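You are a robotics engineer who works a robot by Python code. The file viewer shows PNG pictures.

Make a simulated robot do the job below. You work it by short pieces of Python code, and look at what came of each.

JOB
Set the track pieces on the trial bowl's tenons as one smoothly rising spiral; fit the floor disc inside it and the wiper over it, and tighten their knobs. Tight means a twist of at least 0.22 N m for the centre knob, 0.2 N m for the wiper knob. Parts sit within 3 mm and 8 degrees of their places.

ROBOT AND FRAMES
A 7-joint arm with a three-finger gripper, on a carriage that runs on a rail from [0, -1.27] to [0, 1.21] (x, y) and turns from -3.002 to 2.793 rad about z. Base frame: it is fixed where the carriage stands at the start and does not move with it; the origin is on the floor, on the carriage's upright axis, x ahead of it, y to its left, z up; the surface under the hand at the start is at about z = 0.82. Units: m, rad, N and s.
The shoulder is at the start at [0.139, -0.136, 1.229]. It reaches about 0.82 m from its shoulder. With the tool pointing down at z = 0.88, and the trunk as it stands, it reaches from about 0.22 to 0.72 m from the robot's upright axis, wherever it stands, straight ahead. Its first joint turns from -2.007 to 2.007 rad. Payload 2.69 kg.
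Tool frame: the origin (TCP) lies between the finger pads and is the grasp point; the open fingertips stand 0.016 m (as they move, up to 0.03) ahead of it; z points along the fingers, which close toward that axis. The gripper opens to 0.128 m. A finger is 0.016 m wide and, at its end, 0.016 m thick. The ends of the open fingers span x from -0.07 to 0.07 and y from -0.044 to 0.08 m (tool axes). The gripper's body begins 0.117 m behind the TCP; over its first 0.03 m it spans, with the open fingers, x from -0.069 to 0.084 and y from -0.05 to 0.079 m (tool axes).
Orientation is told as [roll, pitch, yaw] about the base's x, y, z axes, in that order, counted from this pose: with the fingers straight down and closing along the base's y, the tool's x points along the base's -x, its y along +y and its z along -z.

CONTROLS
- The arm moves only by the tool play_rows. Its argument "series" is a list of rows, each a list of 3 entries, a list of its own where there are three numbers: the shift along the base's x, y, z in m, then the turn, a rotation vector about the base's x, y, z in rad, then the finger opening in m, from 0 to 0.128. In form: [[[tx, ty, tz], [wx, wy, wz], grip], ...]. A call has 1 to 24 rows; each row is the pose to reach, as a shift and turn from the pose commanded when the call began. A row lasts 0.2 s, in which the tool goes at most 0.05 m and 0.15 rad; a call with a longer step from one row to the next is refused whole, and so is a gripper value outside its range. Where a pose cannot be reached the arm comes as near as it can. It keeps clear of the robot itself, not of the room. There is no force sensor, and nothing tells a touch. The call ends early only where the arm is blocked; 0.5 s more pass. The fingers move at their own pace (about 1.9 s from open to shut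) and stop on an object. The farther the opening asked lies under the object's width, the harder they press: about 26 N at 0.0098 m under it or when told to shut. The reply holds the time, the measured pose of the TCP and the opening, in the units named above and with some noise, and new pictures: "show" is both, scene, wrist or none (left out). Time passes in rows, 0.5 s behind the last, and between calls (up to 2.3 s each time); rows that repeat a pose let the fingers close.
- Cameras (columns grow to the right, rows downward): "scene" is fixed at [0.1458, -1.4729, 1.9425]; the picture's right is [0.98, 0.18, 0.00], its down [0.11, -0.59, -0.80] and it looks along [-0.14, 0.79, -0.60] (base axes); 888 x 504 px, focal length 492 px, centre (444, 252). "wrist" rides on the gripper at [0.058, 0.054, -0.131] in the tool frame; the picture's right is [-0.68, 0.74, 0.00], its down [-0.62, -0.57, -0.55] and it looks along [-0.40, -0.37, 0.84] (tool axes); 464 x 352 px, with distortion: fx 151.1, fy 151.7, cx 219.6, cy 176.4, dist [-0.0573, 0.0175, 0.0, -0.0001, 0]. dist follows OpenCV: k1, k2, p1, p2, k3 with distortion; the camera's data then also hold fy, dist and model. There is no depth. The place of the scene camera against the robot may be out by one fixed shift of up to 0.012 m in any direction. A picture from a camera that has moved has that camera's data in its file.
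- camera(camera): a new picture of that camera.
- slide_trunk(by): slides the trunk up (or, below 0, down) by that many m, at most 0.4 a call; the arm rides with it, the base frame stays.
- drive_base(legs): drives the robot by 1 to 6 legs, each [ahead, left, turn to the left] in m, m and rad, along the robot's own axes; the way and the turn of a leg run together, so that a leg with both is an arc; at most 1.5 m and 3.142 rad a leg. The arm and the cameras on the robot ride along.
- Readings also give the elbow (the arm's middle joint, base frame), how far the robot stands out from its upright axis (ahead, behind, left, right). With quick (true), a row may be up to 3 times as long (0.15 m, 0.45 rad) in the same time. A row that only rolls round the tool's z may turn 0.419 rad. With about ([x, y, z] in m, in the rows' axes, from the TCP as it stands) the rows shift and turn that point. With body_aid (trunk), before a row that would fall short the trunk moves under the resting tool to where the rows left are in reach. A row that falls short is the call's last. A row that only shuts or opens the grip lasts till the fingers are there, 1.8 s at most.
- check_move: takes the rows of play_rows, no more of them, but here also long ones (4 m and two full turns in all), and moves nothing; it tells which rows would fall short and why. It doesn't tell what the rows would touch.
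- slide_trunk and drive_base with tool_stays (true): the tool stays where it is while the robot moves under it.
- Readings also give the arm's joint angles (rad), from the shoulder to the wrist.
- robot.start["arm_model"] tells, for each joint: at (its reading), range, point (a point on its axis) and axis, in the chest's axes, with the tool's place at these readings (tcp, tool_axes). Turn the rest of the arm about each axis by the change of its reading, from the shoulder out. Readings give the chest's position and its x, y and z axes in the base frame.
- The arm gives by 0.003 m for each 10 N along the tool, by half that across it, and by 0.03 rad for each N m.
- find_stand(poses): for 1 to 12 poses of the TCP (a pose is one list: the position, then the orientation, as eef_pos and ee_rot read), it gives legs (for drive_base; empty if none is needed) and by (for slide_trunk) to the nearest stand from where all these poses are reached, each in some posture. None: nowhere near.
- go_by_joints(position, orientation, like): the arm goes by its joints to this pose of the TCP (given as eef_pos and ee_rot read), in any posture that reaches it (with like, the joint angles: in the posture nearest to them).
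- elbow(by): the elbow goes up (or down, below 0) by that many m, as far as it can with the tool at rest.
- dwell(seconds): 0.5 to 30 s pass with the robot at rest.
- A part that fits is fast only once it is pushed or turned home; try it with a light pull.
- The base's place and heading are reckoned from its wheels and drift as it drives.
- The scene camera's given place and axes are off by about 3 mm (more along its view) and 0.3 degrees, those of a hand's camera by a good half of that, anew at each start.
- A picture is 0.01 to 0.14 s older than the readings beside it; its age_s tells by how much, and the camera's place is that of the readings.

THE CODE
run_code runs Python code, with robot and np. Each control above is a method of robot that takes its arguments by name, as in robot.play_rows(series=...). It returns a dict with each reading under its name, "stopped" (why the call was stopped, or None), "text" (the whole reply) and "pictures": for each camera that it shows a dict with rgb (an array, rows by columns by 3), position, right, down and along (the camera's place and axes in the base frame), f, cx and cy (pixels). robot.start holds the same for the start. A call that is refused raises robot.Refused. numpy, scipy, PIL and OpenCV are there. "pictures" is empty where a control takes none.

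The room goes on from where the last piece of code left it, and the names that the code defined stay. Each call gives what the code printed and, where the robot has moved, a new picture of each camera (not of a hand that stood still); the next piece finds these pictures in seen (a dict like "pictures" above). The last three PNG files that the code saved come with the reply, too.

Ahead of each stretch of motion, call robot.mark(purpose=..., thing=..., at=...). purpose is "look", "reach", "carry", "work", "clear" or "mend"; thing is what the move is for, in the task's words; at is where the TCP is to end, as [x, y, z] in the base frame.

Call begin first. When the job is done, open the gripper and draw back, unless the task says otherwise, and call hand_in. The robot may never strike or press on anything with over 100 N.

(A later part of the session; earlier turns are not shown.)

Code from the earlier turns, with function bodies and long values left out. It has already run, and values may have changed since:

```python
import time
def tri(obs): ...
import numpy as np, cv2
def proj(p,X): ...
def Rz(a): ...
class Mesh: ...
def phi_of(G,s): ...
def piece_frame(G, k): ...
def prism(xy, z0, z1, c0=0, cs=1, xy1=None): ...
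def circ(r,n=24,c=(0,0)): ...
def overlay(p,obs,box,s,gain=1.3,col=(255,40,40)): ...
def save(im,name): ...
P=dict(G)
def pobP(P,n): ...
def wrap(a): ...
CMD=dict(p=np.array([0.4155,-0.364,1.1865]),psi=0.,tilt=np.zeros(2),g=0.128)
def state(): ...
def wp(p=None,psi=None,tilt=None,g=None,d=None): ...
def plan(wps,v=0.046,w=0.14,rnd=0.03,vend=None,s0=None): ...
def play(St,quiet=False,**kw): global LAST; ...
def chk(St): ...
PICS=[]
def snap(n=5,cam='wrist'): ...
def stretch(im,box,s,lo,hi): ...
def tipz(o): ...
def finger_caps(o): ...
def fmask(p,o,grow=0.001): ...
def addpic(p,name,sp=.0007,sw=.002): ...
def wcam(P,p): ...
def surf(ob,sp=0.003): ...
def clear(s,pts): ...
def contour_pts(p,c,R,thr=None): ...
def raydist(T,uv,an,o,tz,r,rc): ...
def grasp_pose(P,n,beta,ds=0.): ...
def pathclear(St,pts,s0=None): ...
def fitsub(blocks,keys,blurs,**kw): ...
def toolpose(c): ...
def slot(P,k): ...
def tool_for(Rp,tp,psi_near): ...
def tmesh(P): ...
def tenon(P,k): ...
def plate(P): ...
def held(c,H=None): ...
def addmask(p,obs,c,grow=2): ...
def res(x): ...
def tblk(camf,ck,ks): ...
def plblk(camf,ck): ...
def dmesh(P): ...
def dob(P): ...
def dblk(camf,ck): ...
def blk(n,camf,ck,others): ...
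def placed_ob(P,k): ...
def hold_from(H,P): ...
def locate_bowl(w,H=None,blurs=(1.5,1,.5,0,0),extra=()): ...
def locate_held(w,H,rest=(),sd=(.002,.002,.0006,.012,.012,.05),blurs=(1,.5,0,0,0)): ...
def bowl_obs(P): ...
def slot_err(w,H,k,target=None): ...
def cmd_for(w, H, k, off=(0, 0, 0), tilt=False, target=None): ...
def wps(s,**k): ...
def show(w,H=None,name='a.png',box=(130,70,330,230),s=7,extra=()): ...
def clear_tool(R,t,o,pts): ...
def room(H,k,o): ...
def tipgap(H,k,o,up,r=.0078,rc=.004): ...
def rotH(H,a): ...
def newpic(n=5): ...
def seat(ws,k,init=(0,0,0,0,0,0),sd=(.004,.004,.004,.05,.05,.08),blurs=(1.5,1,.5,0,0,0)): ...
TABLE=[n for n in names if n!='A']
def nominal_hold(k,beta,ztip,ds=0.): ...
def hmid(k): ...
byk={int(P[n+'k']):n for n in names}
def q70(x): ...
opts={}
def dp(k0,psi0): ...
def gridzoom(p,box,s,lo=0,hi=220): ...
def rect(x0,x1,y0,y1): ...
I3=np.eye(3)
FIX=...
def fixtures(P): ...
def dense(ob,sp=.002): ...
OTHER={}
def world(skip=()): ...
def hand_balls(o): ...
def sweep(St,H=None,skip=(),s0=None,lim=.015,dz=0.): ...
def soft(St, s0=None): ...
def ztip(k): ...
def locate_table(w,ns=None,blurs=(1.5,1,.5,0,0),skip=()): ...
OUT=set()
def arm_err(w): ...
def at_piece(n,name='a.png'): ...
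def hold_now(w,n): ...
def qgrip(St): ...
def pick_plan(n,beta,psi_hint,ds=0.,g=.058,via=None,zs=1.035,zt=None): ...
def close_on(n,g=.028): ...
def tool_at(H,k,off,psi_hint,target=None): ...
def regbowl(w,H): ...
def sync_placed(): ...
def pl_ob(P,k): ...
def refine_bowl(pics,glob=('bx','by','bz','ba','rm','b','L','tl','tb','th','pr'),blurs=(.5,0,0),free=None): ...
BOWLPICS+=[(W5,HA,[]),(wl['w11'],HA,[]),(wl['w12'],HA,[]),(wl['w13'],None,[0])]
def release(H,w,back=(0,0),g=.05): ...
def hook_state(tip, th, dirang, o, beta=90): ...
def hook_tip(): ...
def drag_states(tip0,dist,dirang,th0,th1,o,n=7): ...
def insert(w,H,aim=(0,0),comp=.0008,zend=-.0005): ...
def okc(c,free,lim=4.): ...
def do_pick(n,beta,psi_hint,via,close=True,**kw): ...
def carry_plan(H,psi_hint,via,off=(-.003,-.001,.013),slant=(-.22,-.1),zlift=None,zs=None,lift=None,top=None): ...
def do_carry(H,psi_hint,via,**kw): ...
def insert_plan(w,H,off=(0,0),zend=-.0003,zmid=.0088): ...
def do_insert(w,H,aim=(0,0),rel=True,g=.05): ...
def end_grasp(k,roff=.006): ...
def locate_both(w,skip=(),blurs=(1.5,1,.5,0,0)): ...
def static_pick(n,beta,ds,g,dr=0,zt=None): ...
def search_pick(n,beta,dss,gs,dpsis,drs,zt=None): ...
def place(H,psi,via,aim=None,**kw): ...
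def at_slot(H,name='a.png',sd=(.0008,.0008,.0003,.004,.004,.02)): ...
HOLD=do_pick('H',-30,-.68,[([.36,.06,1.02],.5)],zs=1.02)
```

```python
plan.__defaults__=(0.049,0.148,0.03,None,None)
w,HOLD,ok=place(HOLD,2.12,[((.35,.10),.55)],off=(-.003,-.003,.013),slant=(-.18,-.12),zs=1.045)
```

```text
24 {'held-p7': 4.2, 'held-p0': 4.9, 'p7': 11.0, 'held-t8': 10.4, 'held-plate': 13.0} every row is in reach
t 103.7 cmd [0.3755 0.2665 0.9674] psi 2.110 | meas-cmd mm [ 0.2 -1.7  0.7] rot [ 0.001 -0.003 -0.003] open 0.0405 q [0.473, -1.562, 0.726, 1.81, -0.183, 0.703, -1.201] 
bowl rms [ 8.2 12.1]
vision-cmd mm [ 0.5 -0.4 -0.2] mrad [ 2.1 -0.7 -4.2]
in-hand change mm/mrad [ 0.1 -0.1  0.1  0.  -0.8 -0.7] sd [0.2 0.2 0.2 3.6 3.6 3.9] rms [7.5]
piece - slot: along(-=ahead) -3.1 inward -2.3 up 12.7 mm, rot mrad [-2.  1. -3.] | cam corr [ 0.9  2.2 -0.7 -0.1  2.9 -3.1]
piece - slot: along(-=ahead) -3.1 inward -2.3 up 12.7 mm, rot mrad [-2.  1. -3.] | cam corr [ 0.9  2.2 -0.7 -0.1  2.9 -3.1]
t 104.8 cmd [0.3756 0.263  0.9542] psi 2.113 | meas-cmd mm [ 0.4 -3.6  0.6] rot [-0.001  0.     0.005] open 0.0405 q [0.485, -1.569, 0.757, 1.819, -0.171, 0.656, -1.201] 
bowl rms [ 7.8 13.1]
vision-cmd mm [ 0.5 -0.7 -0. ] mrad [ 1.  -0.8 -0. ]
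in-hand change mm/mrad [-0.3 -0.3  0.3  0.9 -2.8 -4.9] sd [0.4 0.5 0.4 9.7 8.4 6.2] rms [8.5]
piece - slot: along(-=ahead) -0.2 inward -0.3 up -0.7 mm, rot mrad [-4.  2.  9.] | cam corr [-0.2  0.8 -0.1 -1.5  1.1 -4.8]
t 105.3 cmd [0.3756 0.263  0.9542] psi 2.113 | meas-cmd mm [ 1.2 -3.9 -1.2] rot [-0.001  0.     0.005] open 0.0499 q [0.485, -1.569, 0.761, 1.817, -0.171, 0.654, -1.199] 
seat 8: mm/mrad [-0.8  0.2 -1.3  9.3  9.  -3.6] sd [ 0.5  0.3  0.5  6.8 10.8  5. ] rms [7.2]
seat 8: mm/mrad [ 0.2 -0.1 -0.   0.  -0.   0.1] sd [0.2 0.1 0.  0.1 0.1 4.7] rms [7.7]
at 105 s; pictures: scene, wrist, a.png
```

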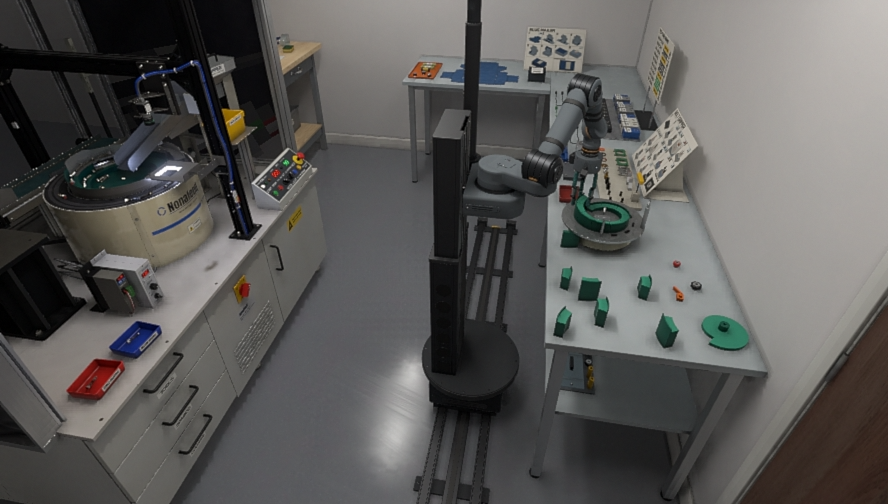

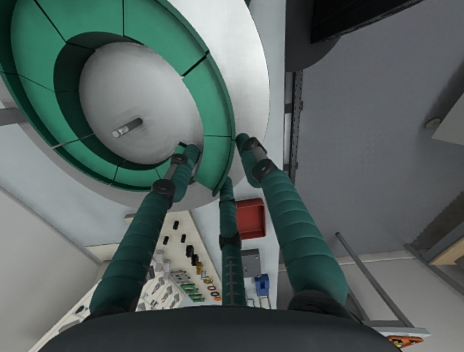

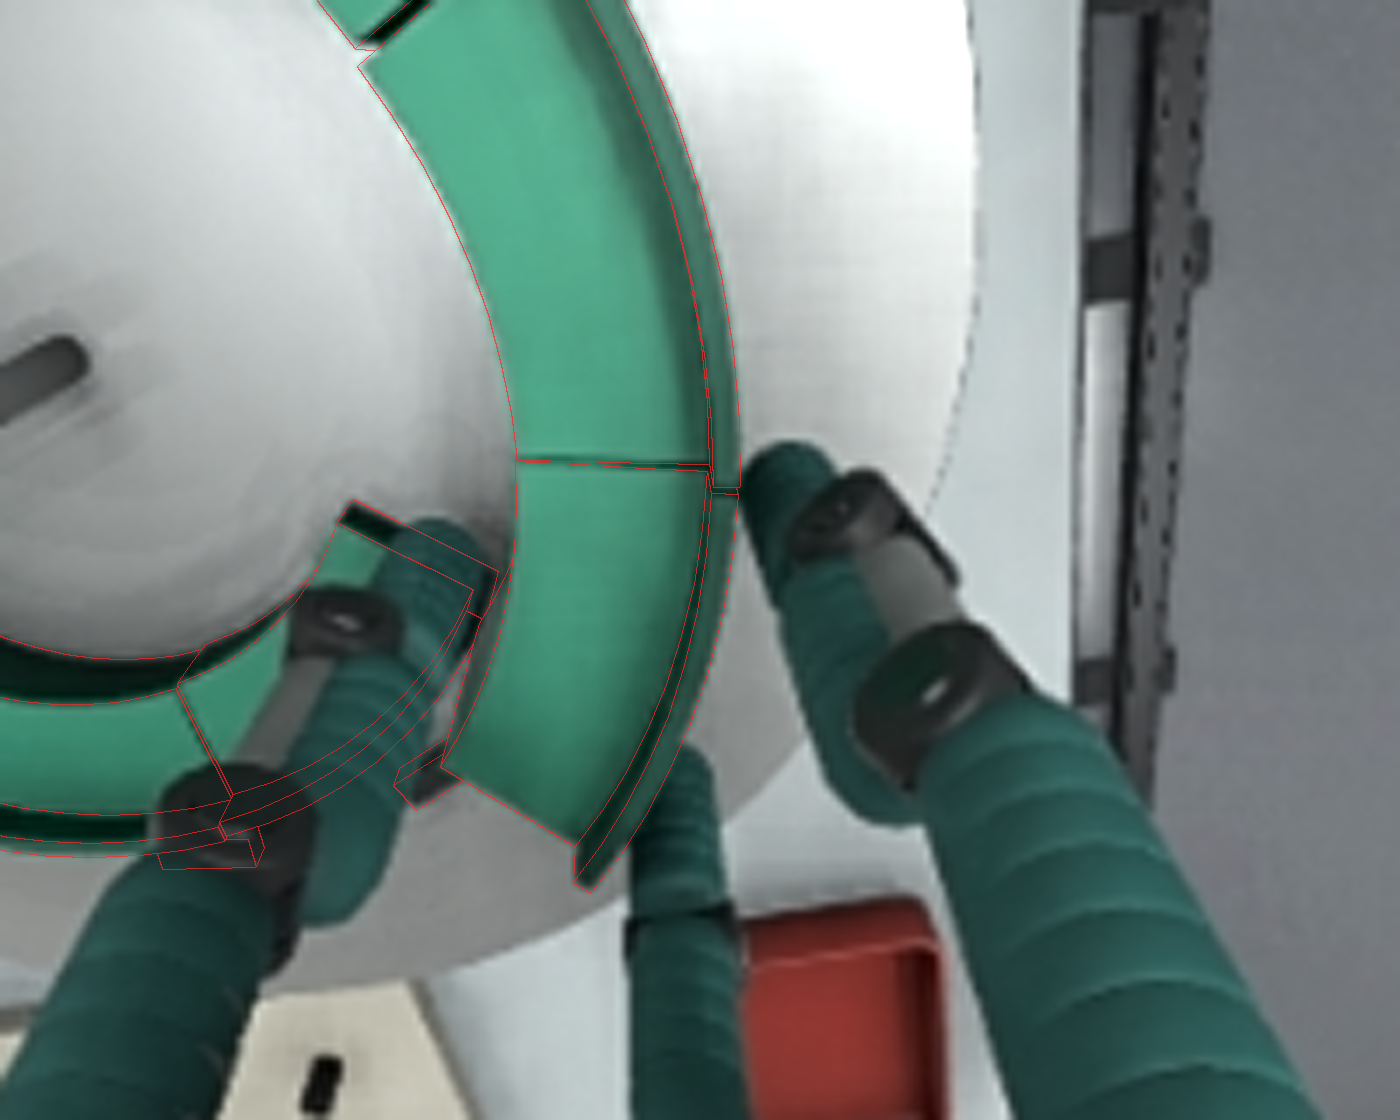

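```python
for k in range(9,16):
    n=byk[k]; Rs,ts=slot(P,k); a_pl=np.arctan2(Rs[1,0],Rs[0,0]); pos=np.array([P[n+'x'],P[n+'y'],.87])
    qa,qb=q70(pos),q70(ts+[0,0,.05]); opts[k]=[]
    for beta in(90,-30,210):
        _,psi,_=grasp_pose(P,n,beta)
        for m in(-1,0,1):
            p0=wrap(psi)+2*np.pi*m
            for d in wrap(a_pl-P[n+'a'])+2*np.pi*np.array([-1,0,1]):
                if abs(qa-p0)<2.85 and abs(qb-p0-d)<2.85: opts[k].append((beta,p0,p0+d,abs(d)+(.9 if beta==210 else 0)))
    print(k,n,round(qa,2),round(qb,2),[(o[0],round(float(o[1]),2),round(float(o[2]),2)) for o in opts[k]])
c,_,h=dp(9,CMD['psi'])
for t in h: print(t[:3],np.round(t[3:],2))
wl={p['name']:p for p in PICS if p['cam']=='wrist'}
# refine N from pictures that show it
cand=[]
for nm,p in wl.items():
    if 'fm' not in p: continue
    c=wcam(P,p); X=np.array([P['Nx']-.02,P['Ny'],.87]); uv=proj(c,X)
    if (X-c['position'])@c['along']>.05 and 5<uv[0]<459 and 5<uv[1]<300 and p['fm'][int(uv[1]),int(uv[0])]:
        d=X-c['position']; t=(P['bz']-c['position'][2])/d[2]; q=c['position']+d*t
        if np.hypot(q[0]-P['bx'],q[1]-P['by'])>.156: cand.append((nm,np.linalg.norm(d).round(2)))
print(cand)
bl=[]
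for nm,_ in cand:
    v=dict(wl[nm]); v['mask']=v['fm'].copy(); addmask(v,[plate(P)]+FIX,wcam(P,v),2); bl.append(blk('N',lambda P,v=v:wcam(P,v),[],['N']))
print(fitsub(bl,['Nx','Ny','Na'],(1,.5,0,0)),[P['N'+c] for c in 'xya'])
nm=min(cand,key=lambda t:t[1])[0]; c=wcam(P,wl[nm]); c.pop('mask'); save(overlay(c,[pobP(P,'N'),plate(P)],(0,0,464,352),3),'a.png')
```

```text
9 I 0.2 0.83 [(90, 1.46, 3.61), (-30, -0.63, 1.51)]
10 K -0.22 0.68 [(90, 1.47, 3.02), (-30, -0.62, 0.93), (210, -2.72, -1.17)]
11 N 0.51 0.52 [(90, 0.17, 2.45), (-30, -1.93, 0.36), (210, 2.26, -1.74)]
12 L -0.33 0.4 [(90, -1.97, 1.9), (-30, 2.22, -0.2), (210, 0.13, -2.29)]
13 M -0.5 0.33 [(90, 1.55, 1.36), (-30, -0.54, -0.74)]
14 O -0.78 0.32 [(90, -1.37, 0.83), (-30, -3.46, -1.27), (210, 0.73, 2.92)]
15 P -0.16 0.38 [(90, 0.16, 0.31), (-30, -1.93, -1.78), (210, 2.26, 2.41)]
(9, 'I', -30) [-0.63  1.51]
(10, 'K', -30) [-0.62  0.93]
(11, 'N', 90) [0.17 2.45]
(12, 'L', -30) [ 2.22 -0.2 ]
(13, 'M', -30) [-0.54 -0.74]
(14, 'O', 90) [-1.37  0.83]
(15, 'P', 90) [0.16 0.31]
[('w34', np.float64(0.3)), ('w35', np.float64(0.22)), ('w36', np.float64(0.21)), ('w37', np.float64(0.21))]
({'Nx': np.float64(6.95490268723453e-05), 'Ny': np.float64(0.0001479400456614995), 'Na': np.float64(0.005912821099552501)}, array([4.6, 4.3, 5.7, 4.8], dtype=float32)) [np.float64(0.3439090256741587), np.float64(0.11115338692990799), np.float64(0.09930808062200956)]
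at 105 s; pictures: a.png
```

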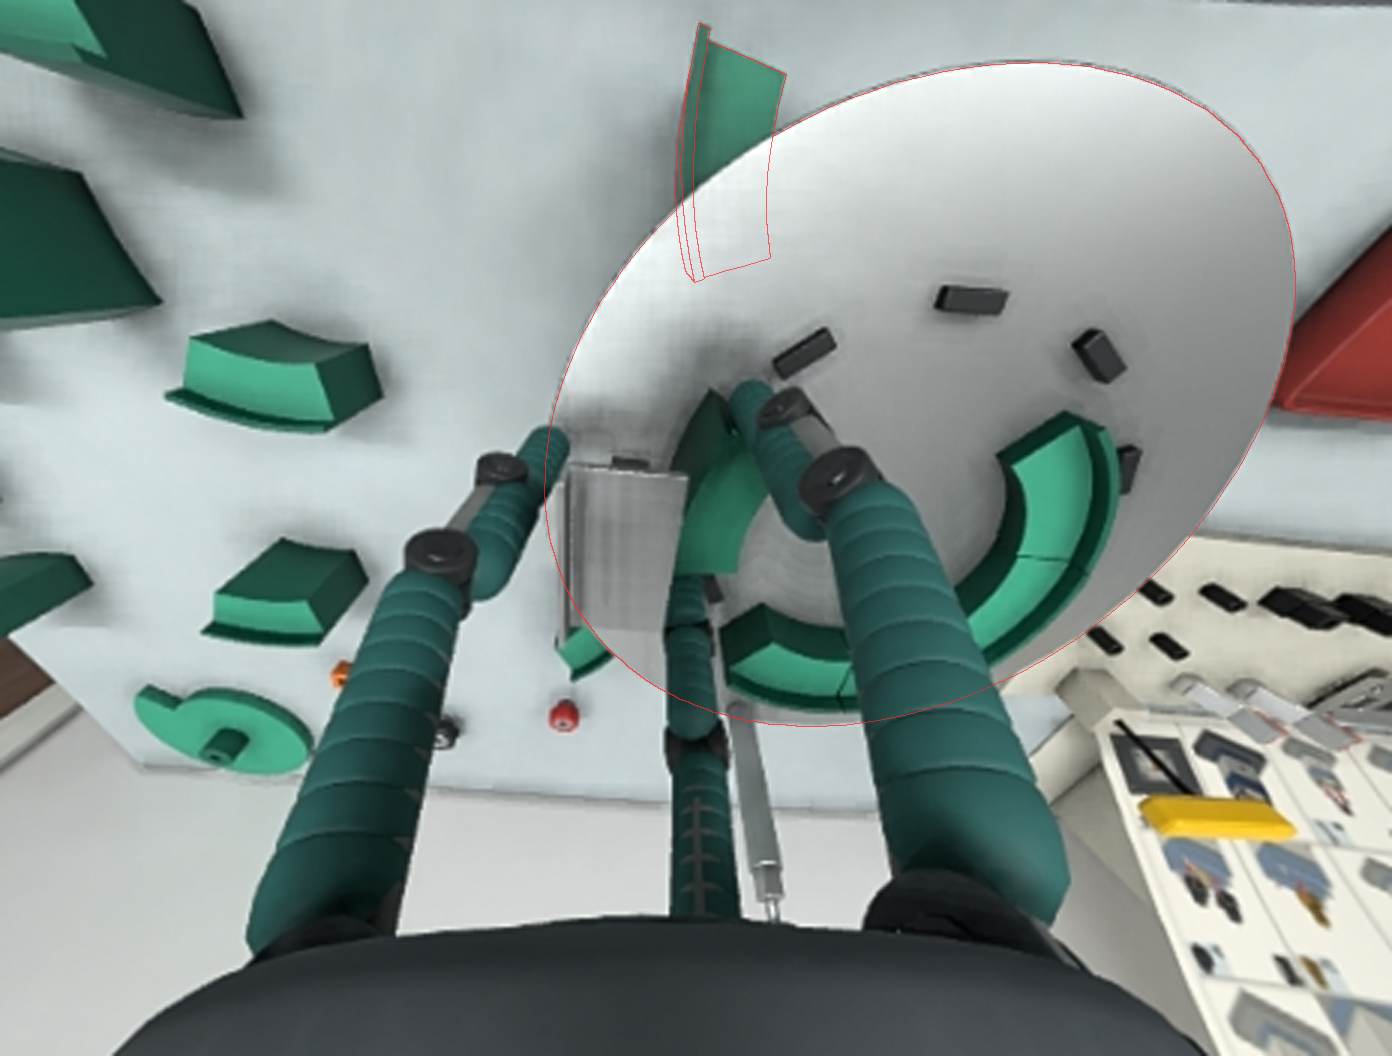

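```python
HOLD=do_pick('I',-30,-.63,[([.335,.06,1.025],.55)],zs=1.025)
if HOLD:
    print(room(HOLD,9,.04),room(HOLD,9,.05))
    w,HOLD,ok=place(HOLD,1.51,[((.335,.08),.5),((.39,.26),.85)],off=(-.003,-.003,.013),slant=(-.18,-.12),zs=1.045)
```

```text
23 {'p8': 3.5, 'p7': 8.4, 'I': 5.8, 'P': 8.3} every row is in reach
t 110.2 cmd [ 0.335  -0.1237  0.881 ] psi -0.630 | meas-cmd mm [ 2.1 -1.   1.7] rot [-0.001  0.002 -0.001] open 0.0579 q [1.602, -1.719, 0.829, 2.258, -0.049, 0.063, 0.763] 
{'K': 9.4, 'L': 6.4, 'M': 8.6, 'O': 0.0, 'P': 5.3}
vision-cmd mm [0.8 0.2 0.1] mrad [-4.9  2.6  0.6]
I moved mm/mrad [ 0.  -0.2  5.5] rms [4.6]
t 111.2 cmd [ 0.335  -0.1237  0.881 ] psi -0.630 | meas-cmd mm [-0.7  0.2  0.8] rot [-0.002  0.001  0.002] open 0.0409 q [1.606, -1.723, 0.829, 2.26, -0.051, 0.063, 0.764] 
I shift on closing [  0.5   0.4 -10.8] rms [5.4]
hold [ 0.0052 -0.0025  0.0609] 0.0409
{('p', 8): 6.0} {('p', 8): 5.7}
20 {'held-p8': 4.7, 'held-p0': 3.8, 'p8': 10.3, 'held-plate': 12.8} every row is in reach
t 115.5 cmd [0.4226 0.3086 0.9729] psi 1.520 | meas-cmd mm [-0.2 -1.7  0. ] rot [0.002 0.001 0.001] open 0.0409 q [0.382, -1.417, 0.826, 1.534, -0.237, 0.909, -0.726] 
bowl rms [9.1 8.3]
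vision-cmd mm [-0.6  0.5 -1. ] mrad [ 2.1  0.3 -1.4]
in-hand change mm/mrad [ 0.1 -0.1  0.   1.1 -1.  -2.6] sd [0.2 0.2 0.3 3.5 3.5 4.6] rms [7.3]
piece - slot: along(-=ahead) -2.8 inward -3.7 up 11.9 mm, rot mrad [-4. -4.  1.] | cam corr [ 0.5  1.1  0.6 -0.4  1.5 -3.6]
piece - slot: along(-=ahead) -2.8 inward -3.7 up 11.9 mm, rot mrad [-4. -4.  1.] | cam corr [ 0.5  1.1  0.6 -0.4  1.5 -3.6]
t 116.8 cmd [0.4215 0.3044 0.9605] psi 1.518 | meas-cmd mm [-0.1 -3.2 -0.4] rot [0.002 0.003 0.003] open 0.0409 q [0.398, -1.429, 0.846, 1.548, -0.225, 0.869, -0.719] 
bowl rms [9.3 9.4]
vision-cmd mm [ 0.1 -0.  -0.1] mrad [ 0.7  2.  -0.3]
in-hand change mm/mrad [-0.2 -0.1  0.3 -1.2 -0.5  2. ] sd [0.4 0.4 0.4 7.5 6.9 5.9] rms [9.5]
piece - slot: along(-=ahead) -0.6 inward 0.3 up 0.1 mm, rot mrad [-5. -6. -1.] | cam corr [-0.7  1.  -0.6 -1.1  3.6 -3.5]
t 117.3 cmd [0.4215 0.3044 0.9605] psi 1.518 | meas-cmd mm [ 0.1 -3.2 -0.4] rot [0.002 0.003 0.003] open 0.0499 q [0.398, -1.428, 0.848, 1.546, -0.225, 0.869, -0.721] 
seat 9: mm/mrad [-0.4  0.5 -0.6 -0.8 -8.1  2.4] sd [0.4 0.3 0.5 6.1 7.2 5.2] rms [7.]
seat 9: mm/mrad [-0.5  0.6 -0.  -0.  -0.   2.4] sd [0.1 0.1 0.  0.1 0.1 5.1] rms [7.2]
at 117 s; pictures: scene, wrist, b.png, a.png
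```

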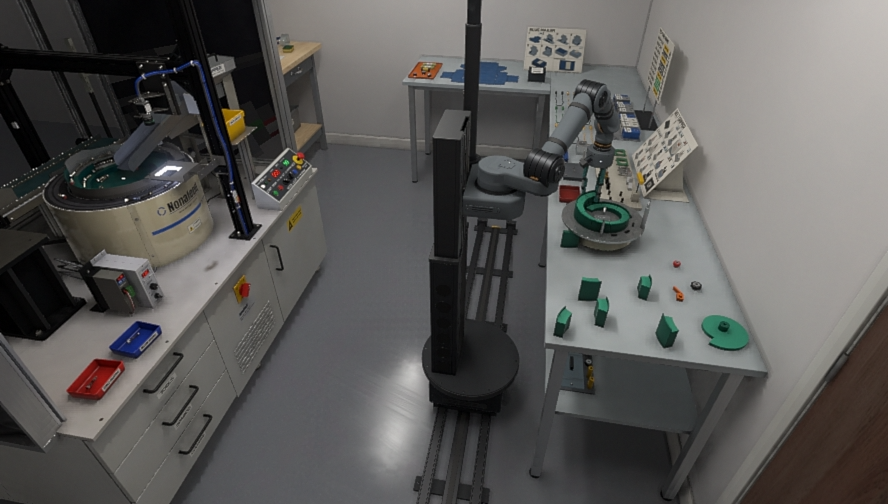

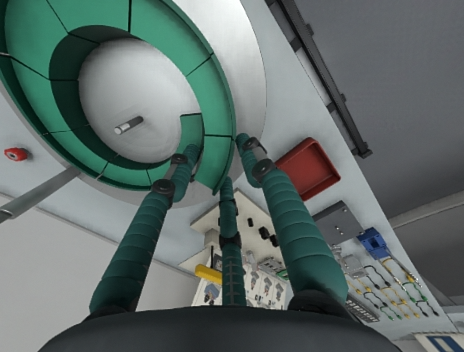

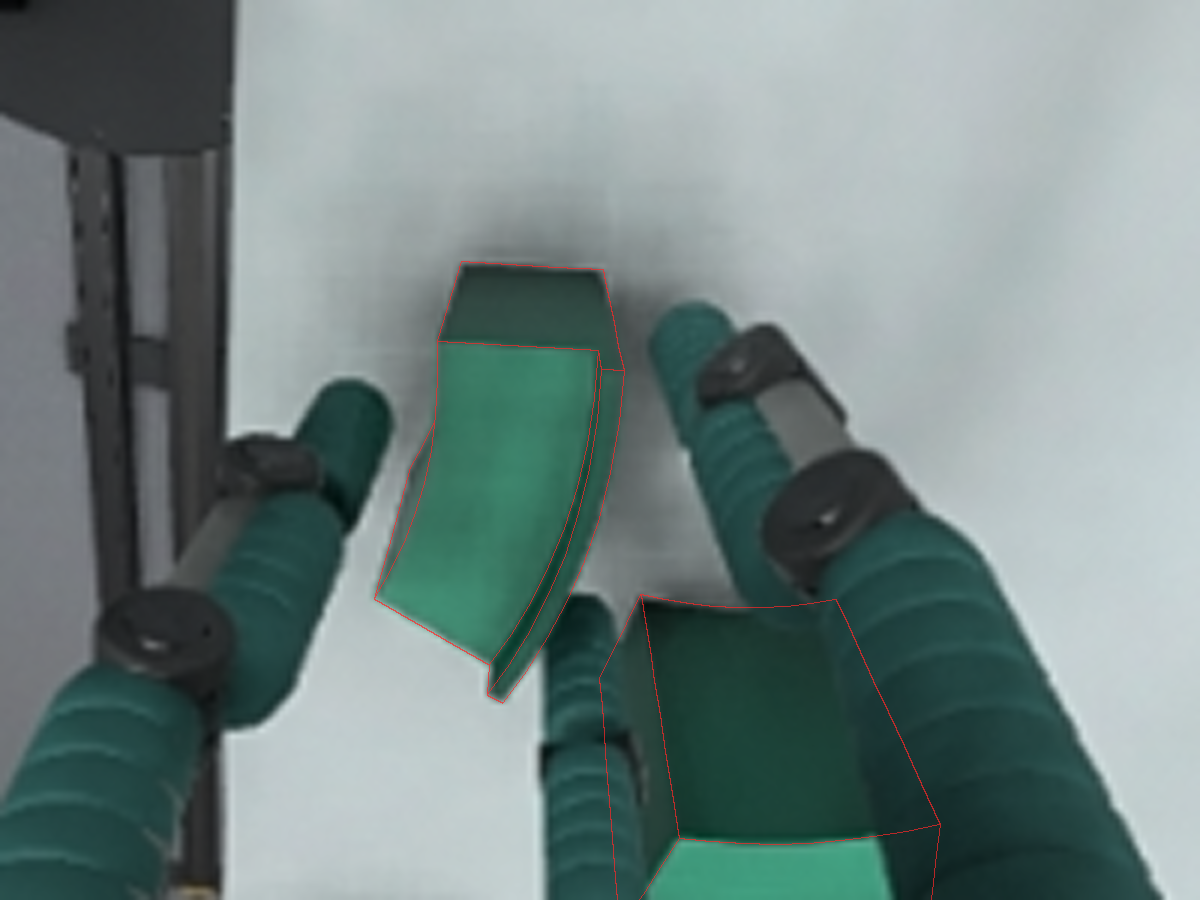

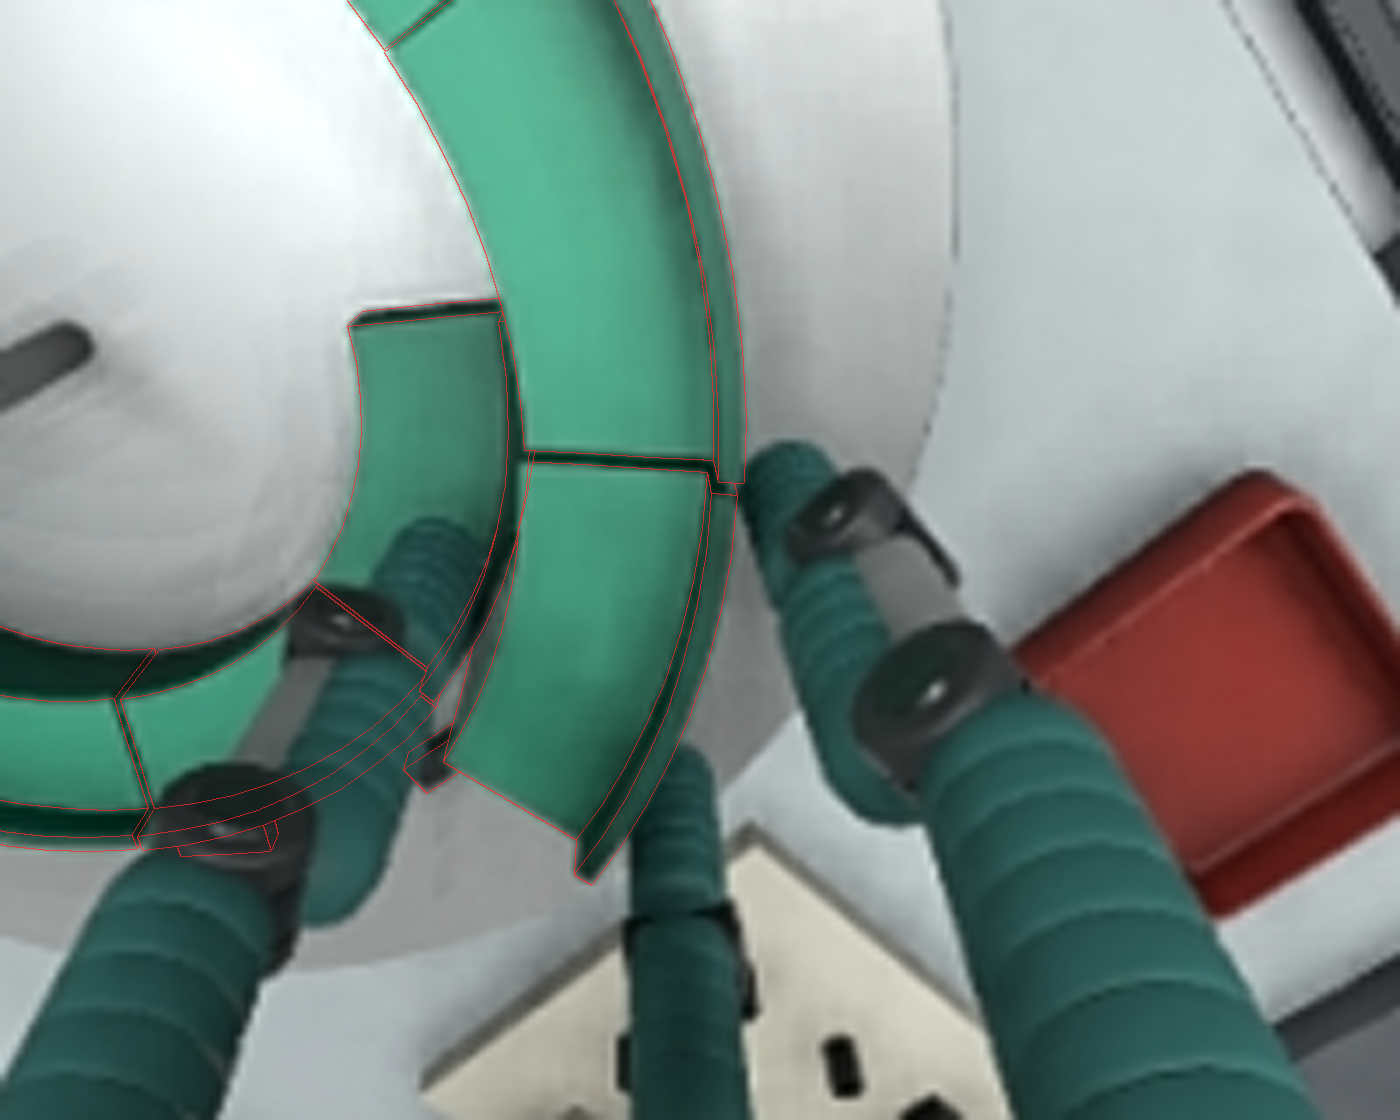

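```python
wl={p['name']:p for p in PICS if p['cam']=='wrist'}
obsY=[]
for nm,p in wl.items():
    if 'fm' not in p: continue
    I=p['f32']; m=((I[...,0]>1.15*I[...,1]*.9)&(I[...,1]>2.2*I[...,2])&(I[...,1]>.62*I[...,0])&(I[...,0]>90)).astype(np.uint8)
    n,lab,st,cen=cv2.connectedComponentsWithStats(m)
    if n>1:
        i=1+np.argmax(st[1:,4])
        if st[i,4]>250 and np.linalg.norm(p['position'][:2]-[.5,.3])<.25: obsY.append((wcam(P,p),cen[i])); 
X,r=tri(obsY); print(len(obsY),X,np.abs(np.array(r)).max(1).round(0))
OTHER['yellow']=(Mesh(prism(circ(.04,10),.82,X[2]+.03)),I3,np.array([X[0],X[1],0]))
HOLD=do_pick('K',-30,-.62,[([.51,.10,1.035],.55)],zs=1.035)
if HOLD:
    print(room(HOLD,10,.04),room(HOLD,10,.05))
    w,HOLD,ok=place(HOLD,.93,[((.525,.08),.6)],off=(-.003,-.003,.013),slant=(-.18,-.12),zs=1.06)
```

```text
16 [0.4662 0.2628 1.0523] [ 195.  185.  188.  187.  181.  208.  206.   21.   72.  751.  703. 1077. 1133.   97.  101.  101.]
19 {'p9': 3.0, 'p8': 8.2, 'yellow': -7.9, 'K': 5.7} every row is in reach
NOT MOVED
at 117 s; pictures: scene, wrist
```

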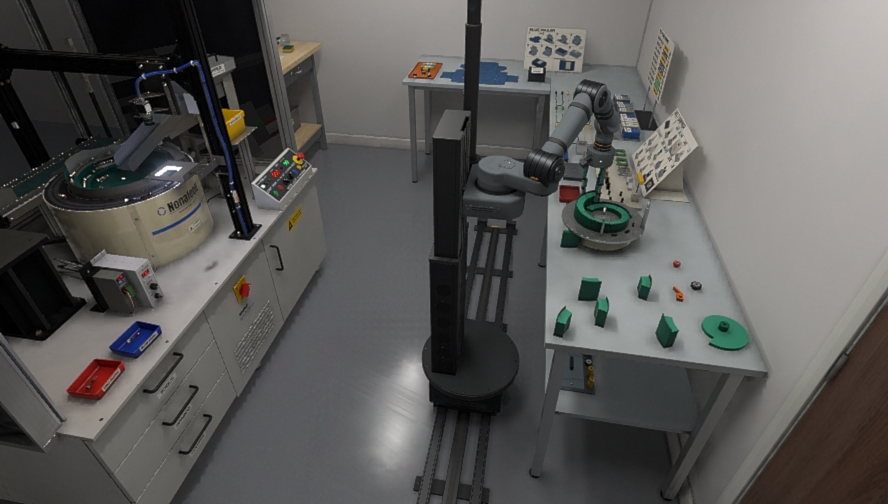

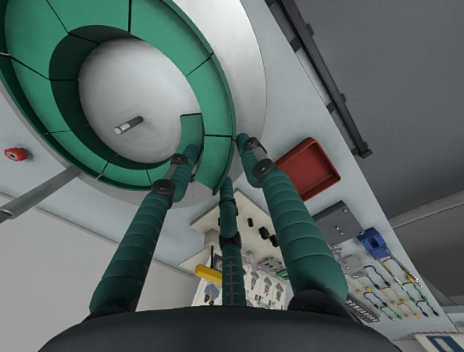

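```python
X,r=tri([(wcam(P,BOWLPICS[4][0]),np.array([346,240.])),(wcam(P,wl['w37']),np.array([406,272.])),(wcam(P,w),np.array([210,274.]))]); print(X,r)
OTHER['yellow']=(Mesh(prism(circ(.05,10),.82,X[2]+.03)),I3,np.array([X[0],X[1],0]))
if np.abs(r).max()<8:
  HOLD=do_pick('K',-30,-.62,[([.51,.10,1.035],.55)],zs=1.035)
  if HOLD:
    print(room(HOLD,10,.04),room(HOLD,10,.05))
    w,HOLD,ok=place(HOLD,.93,[((.525,.08),.6)],off=(-.003,-.003,.013),slant=(-.18,-.12),zs=1.06)
```

```text
[0.6288 0.4817 0.9415] [array([-2.38, -0.45]), array([0.35, 0.54]), array([1.19, 0.53])]
19 {'p9': 3.0, 'p8': 8.2, 'K': 5.7} every row is in reach
t 121.5 cmd [ 0.592  -0.127   0.8853] psi -0.623 | meas-cmd mm [ 1.4 -0.9 -1.7] rot [ 0.001  0.003 -0.001] open 0.0580 q [0.96, -0.96, 1.103, 1.374, -0.202, 0.775, 0.424] 
{'L': 11.5, 'M': 5.2, 'O': 6.3, 'P': 6.9}
vision-cmd mm [ 1. -0. -1.] mrad [ 0.2  1.6 -4.3]
K moved mm/mrad [ 0.9 -0.   5.9] rms [4.4]
t 122.5 cmd [ 0.592  -0.127   0.8853] psi -0.623 | meas-cmd mm [ 1.4 -0.6 -1.6] rot [-0.     0.001 -0.001] open 0.0404 q [0.96, -0.962, 1.103, 1.375, -0.202, 0.773, 0.426] 
K shift on closing [  0.4   0.3 -17.1] rms [5.5]
hold [ 0.0049 -0.0029  0.0636] 0.0404
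{('p', 9): 5.0} {('p', 9): 5.1}
17 {'held-p9': 3.9, 'held-p1': 3.2, 'p9': 9.2, 'held-p0': 4.0, 'held-plate': 13.0} every row is in reach
t 126.4 cmd [0.4854 0.3176 0.9756] psi 0.936 | meas-cmd mm [ 0.5 -1.4  0.3] rot [-0.001  0.001  0.003] open 0.0404 q [0.312, -1.234, 0.915, 1.295, -0.295, 1.093, -0.312] 
bowl rms [8.4 9.5]
vision-cmd mm [-0.4 -0.1 -0.5] mrad [-0.2  0.4 -0.1]
in-hand change mm/mrad [-0.1 -0.2 -0.2  1.4 -1.2  0.1] sd [0.2 0.2 0.2 3.4 3.3 4. ] rms [7.7]
piece - slot: along(-=ahead) -2.8 inward -2.9 up 12.6 mm, rot mrad [-2.  1. -0.] | cam corr [-0.  -0.6  0.9  1.1  1.9 -4. ]
piece - slot: along(-=ahead) -2.8 inward -2.9 up 12.6 mm, rot mrad [-2.  1. -0.] | cam corr [-0.  -0.6  0.9  1.1  1.9 -4. ]
t 127.5 cmd [0.4824 0.3155 0.9625] psi 0.936 | meas-cmd mm [ 0.9 -2.1 -1.3] rot [0.003 0.004 0.004] open 0.0404 q [0.332, -1.255, 0.937, 1.312, -0.276, 1.044, -0.298] 
bowl rms [8.4 8.3]
vision-cmd mm [ 0.3 -0.8 -0.9] mrad [ 1.7  1.3 -0.1]
in-hand change mm/mrad [-0.2  0.2 -0.1 -6.  -2.7 -2. ] sd [0.4 0.4 0.5 7.8 6.7 4.7] rms [9.4]
piece - slot: along(-=ahead) -0.9 inward -0.0 up -0.8 mm, rot mrad [-9. -4.  2.] | cam corr [-0.1  1.3  0.1  1.5  1.  -1.9]
t 128.2 cmd [0.4824 0.3155 0.9625] psi 0.936 | meas-cmd mm [ 1.1 -2.2 -1.3] rot [0.003 0.004 0.003] open 0.0503 q [0.332, -1.253, 0.937, 1.311, -0.276, 1.045, -0.3] 
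seat 10: mm/mrad [-1.6  0.4 -1.1  1.6 11.6  3.8] sd [0.5 0.3 0.4 4.6 8.9 4. ] rms [8.1]
seat 10: mm/mrad [-0.4  0.5 -0.   0.   0.   4.5] sd [0.2 0.1 0.  0.1 0.1 4. ] rms [8.4]
at 128 s; pictures: scene, wrist, b.png, a.png
```

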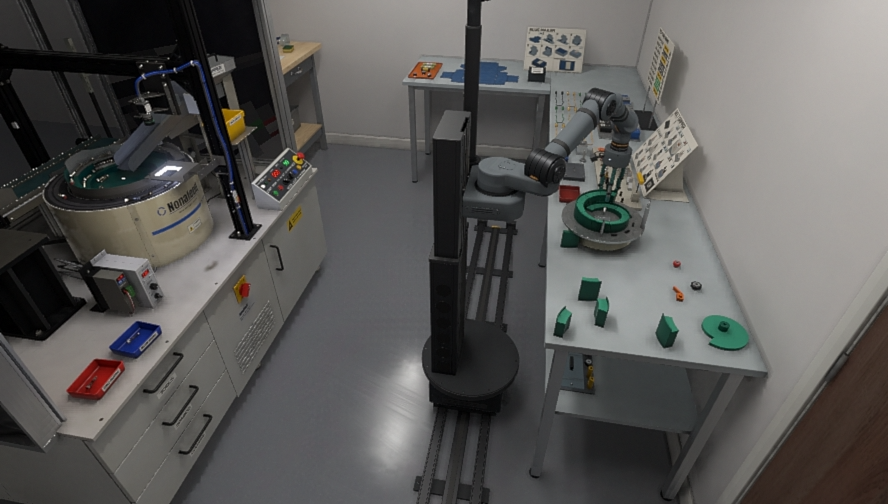

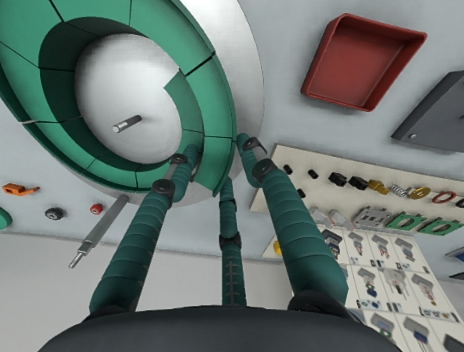

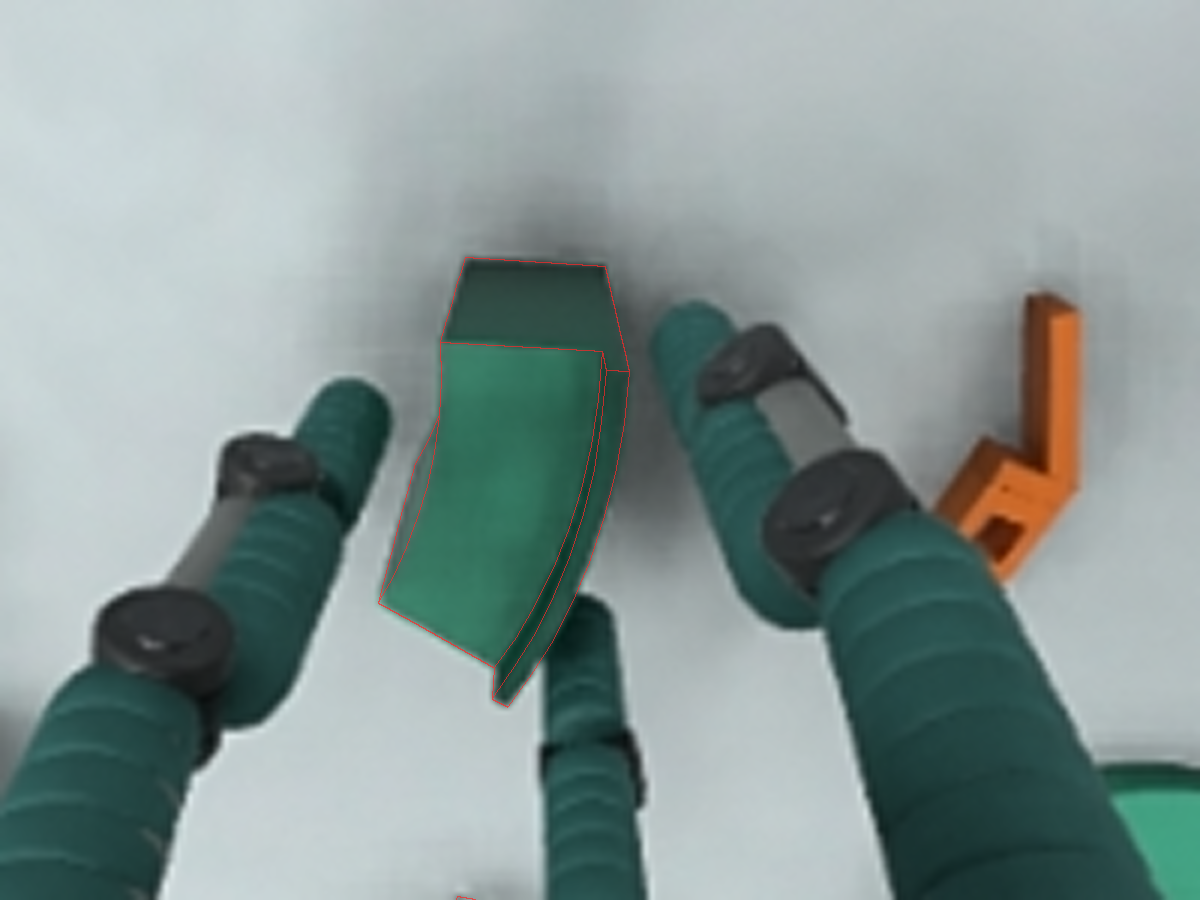

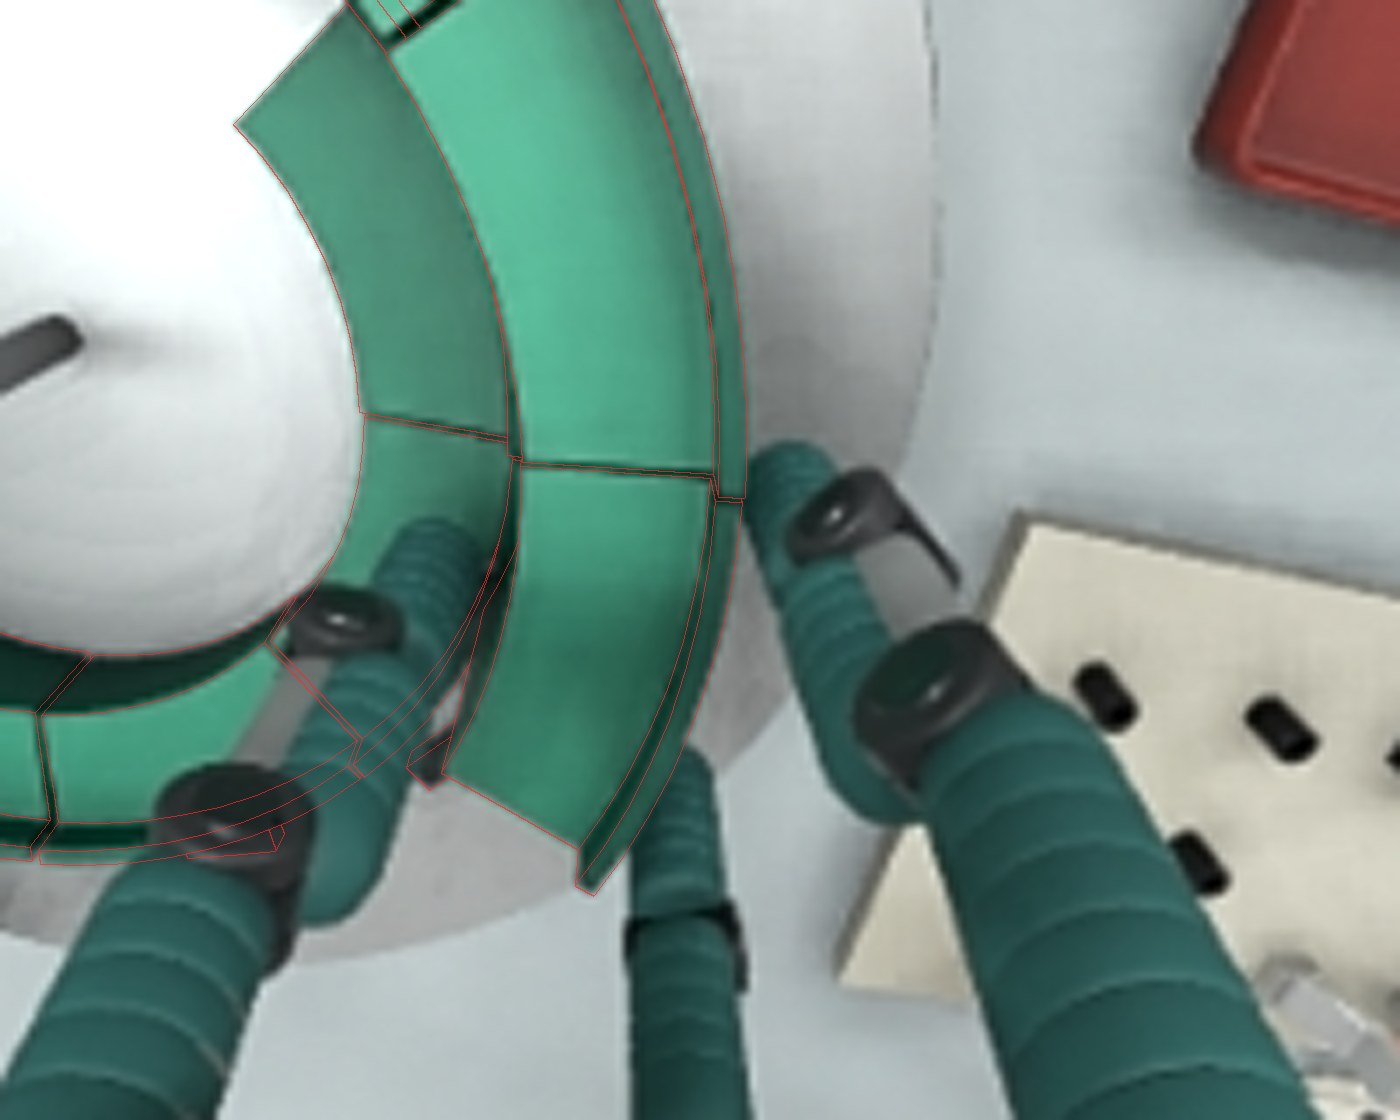

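```python
from scipy.spatial.distance import cdist
def order(p,obs):
    n=len(obs); cam=p['position'][:2]; base=sorted(range(n),key=lambda i:(getattr(obs[i][0],'layer',0),-np.linalg.norm(obs[i][2][:2]-cam)))
    F=[]
    for m,R,t in obs:
        if not hasattr(m,'F'): z=m.V[:,2]; m.F=np.unique(m.V[z<z.min()+1e-6].round(5),axis=0)
        F.append((m.F@R.T+t)[:,:2])
    C=np.array([f.mean(0) for f in F]); behind=[set() for i in range(n)]
    for i in range(n):
        for j in range(i):
            li,lj=getattr(obs[i][0],'layer',0),getattr(obs[j][0],'layer',0)
            if li!=lj: (behind[i].add(j) if li>lj else behind[j].add(i)); continue
            if np.linalg.norm(C[i]-C[j])>.075: continue
            D=cdist(F[i],F[j]); a,b=np.nonzero(D<D.min()+.004)
            if len(F[i])<=8 or len(F[j])<=8:
                if np.linalg.norm(C[i]-C[j])<.012: (behind[i].add(j) if len(F[i])>len(F[j]) else behind[j].add(i)); continue
            d=(F[j][b]-F[i][a]).mean(0); mid=(F[j][b]+F[i][a]).mean(0)/2
            if D.min()<.003 and len(set(a))>1:
                pts=np.vstack([F[i][a],F[j][b]]); u=np.linalg.svd(pts-mid)[2]; 
                if np.ptp((pts-mid)@u[0])>.008: d=u[1]*np.sign(u[1]@(C[j]-C[i]))
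            (behind[j].add(i) if (cam-mid)@d>0 else behind[i].add(j))
    out=[];left=list(base)
    while left:
        k=next((i for i in left if not(behind[i]&set(left))),left[0]); out.append(k); left.remove(k)
    return out
t0=time.time(); show(w,None,'a.png',(0,0,300,230),5); print(time.time()-t0)
def wall_pinch(k,s_from_end):
    o,a=piece_frame(P,k); R=Rz(a)[:2,:2]; s=(k+1)*P['L']-s_from_end; ph=phi_of(P,s); rc=P['rm']+P['b']*ph; e=np.array([np.cos(-ph),np.sin(-ph)])
    rho=(P['tw']+.016)/1.5-.0003; pos=((rc+P['W']/2-P['tw']-.008+rho)*e-o[:2])@R; inw=-e@R
    return pos,np.arctan2(inw[1],inw[0])+np.arctan(P['b']/rc),2*(rho-.008),P['h0']+P['dh']*s/P['L']
for se in(.014,.016,.018):
    pos,an,op,h=wall_pinch(11,se); xy=np.array([P['Nx'],P['Ny']])+Rz(P['Na'])[:2,:2]@pos; psi=P['Na']+an-np.pi/2; z=P['ZT']+h+.002+tipz(op)
    for g in(.02,.024):
        s=np.r_[xy,z,psi,0,0,g]; s0=s.copy(); s0[2]+=.1; print(se,g,op,s[:4],sweep([s],s0=s0))
for d in((-.02,-.035),(-.022,-.045)):
    keep=P['Nx'],P['Ny']; P['Nx']+=d[0]; P['Ny']+=d[1]; print(d,static_pick('N',90,0,.056)); P['Nx'],P['Ny']=keep
```

```text
0.8357391357421875
0.014 0.02 0.009213815336231841 [ 0.3273  0.0941  0.9119 -0.0026] {'plate': 4.1, 'N': 0.8}
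0.014 0.024 0.009213815336231841 [ 0.3273  0.0941  0.9119 -0.0026] {'plate': 3.0, 'N': 0.5}
0.016 0.02 0.009213815336231841 [0.3296 0.0941 0.9118 0.0161] {'plate': 2.5, 'N': 0.9}
0.016 0.024 0.009213815336231841 [0.3296 0.0941 0.9118 0.0161] {'plate': 1.4, 'N': 0.6}
0.018 0.02 0.009213815336231841 [0.3319 0.0941 0.9117 0.0348] {'plate': 0.9, 'N': 0.8}
0.018 0.024 0.009213815336231841 [0.3319 0.0941 0.9117 0.0348] {'plate': -0.3, 'N': 4.3}
(-0.02, -0.035) {'N': 5.0, 'plate': 8.0}
(-0.022, -0.045) {'N': 5.0}
at 128 s; pictures: a.png
```

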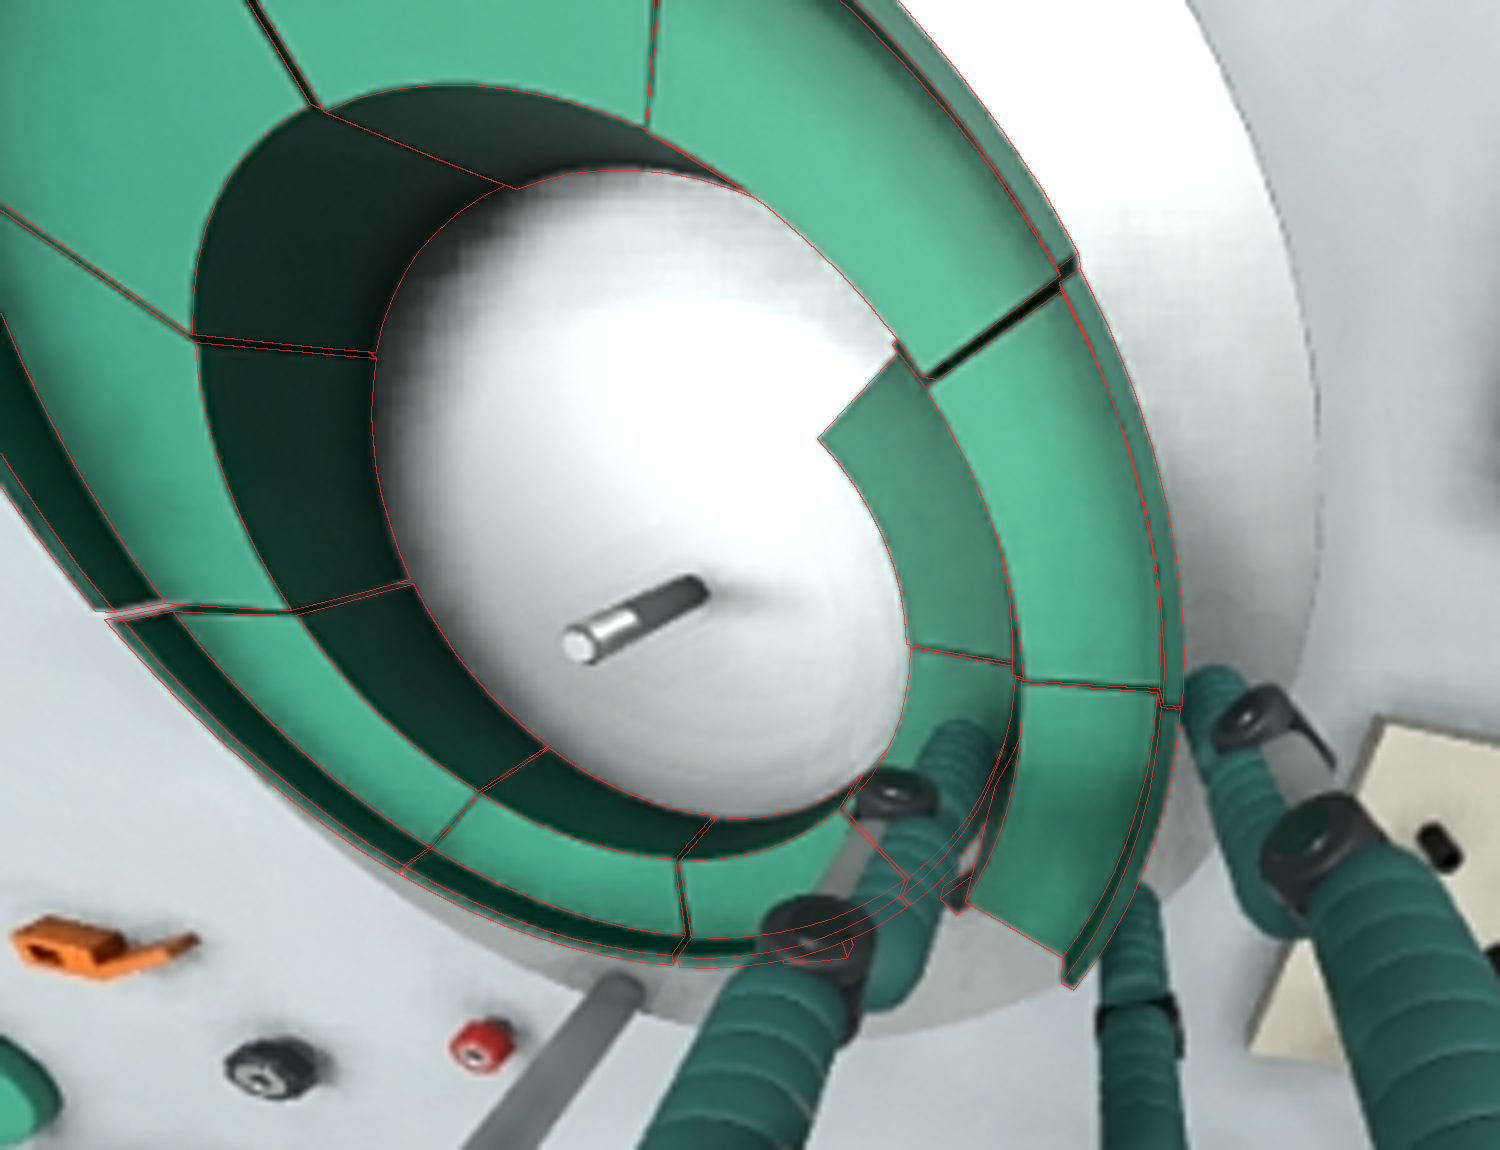

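```python
def pinch_state(g=.02,clr=.0015):
    pos,an,op,h=wall_pinch(11,.014); xy=np.array([P['Nx'],P['Ny']])+Rz(P['Na'])[:2,:2]@pos
    return np.r_[xy,P['ZT']+h+clr+tipz(g),P['Na']+an-np.pi/2,0,0,g]
sP=pinch_state(); s=state(); sA=sP.copy(); sA[2]+=.026; sA[:2]-=.001
St=qgrip(soft(plan([wp([s[0],s[1],1.025]),wp([.35,.135,1.025],.15,g=.02),wp([sA[0]-.003,sA[1]-.003,.99],sP[3]),wps(sA)],rnd=.03))); c=sweep(St); print(len(St),c,St[:,6])
sE=sP.copy(); sE[:2]+=[-.02,-.04]; print(chk(np.vstack([St,sP,sE])))
if okc(c,['p10'],5):
    robot.mark(purpose='reach',thing='twelfth track piece',at=[*map(float,sP[:3])]); play(St)
    w=newpic(); OUT.add('N'); print(locate_both(w,skip='N')); arm_err(w); old=np.array([P['N'+c] for c in 'xya']); w['mask']=w['fm'].copy(); addmask(w,[plate(P)]+FIX,wcam(P,w),2)
    print(fitsub([blk('N',lambda P:wcam(P,w),[],TABLE)],['Nx','Ny','Na'],(1.5,1,.5,0,0))[1],(np.array([P['N'+c] for c in 'xya'])-old)*1000)
    show(w,None,'a.png',(0,0,464,352),3,extra=[pobP(P,n) for n in TABLE]+[plate(P)])
```

```text
11 {'p10': 1.6, 'p9': 8.0, 'plate': 15.0} [0.05   0.05   0.0423 0.037  0.0317 0.0264 0.02   0.02   0.02   0.02   0.02  ]
every row is in reach
t 130.8 cmd [0.3263 0.0931 0.9386] psi -0.003 | meas-cmd mm [ 0.4 -3.8  0.1] rot [-0.002 -0.003 -0.001] open 0.0196 q [1.108, -1.976, 0.641, 2.196, -0.103, 0.356, 0.792] 
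[6.2 5.6]
vision-cmd mm [ 0.5 -0.6 -1.1] mrad [-8.2 -2.2 -4. ]
[5.3] [-0.0444  0.2369 18.5323]
at 131 s; pictures: scene, wrist, a.png
```

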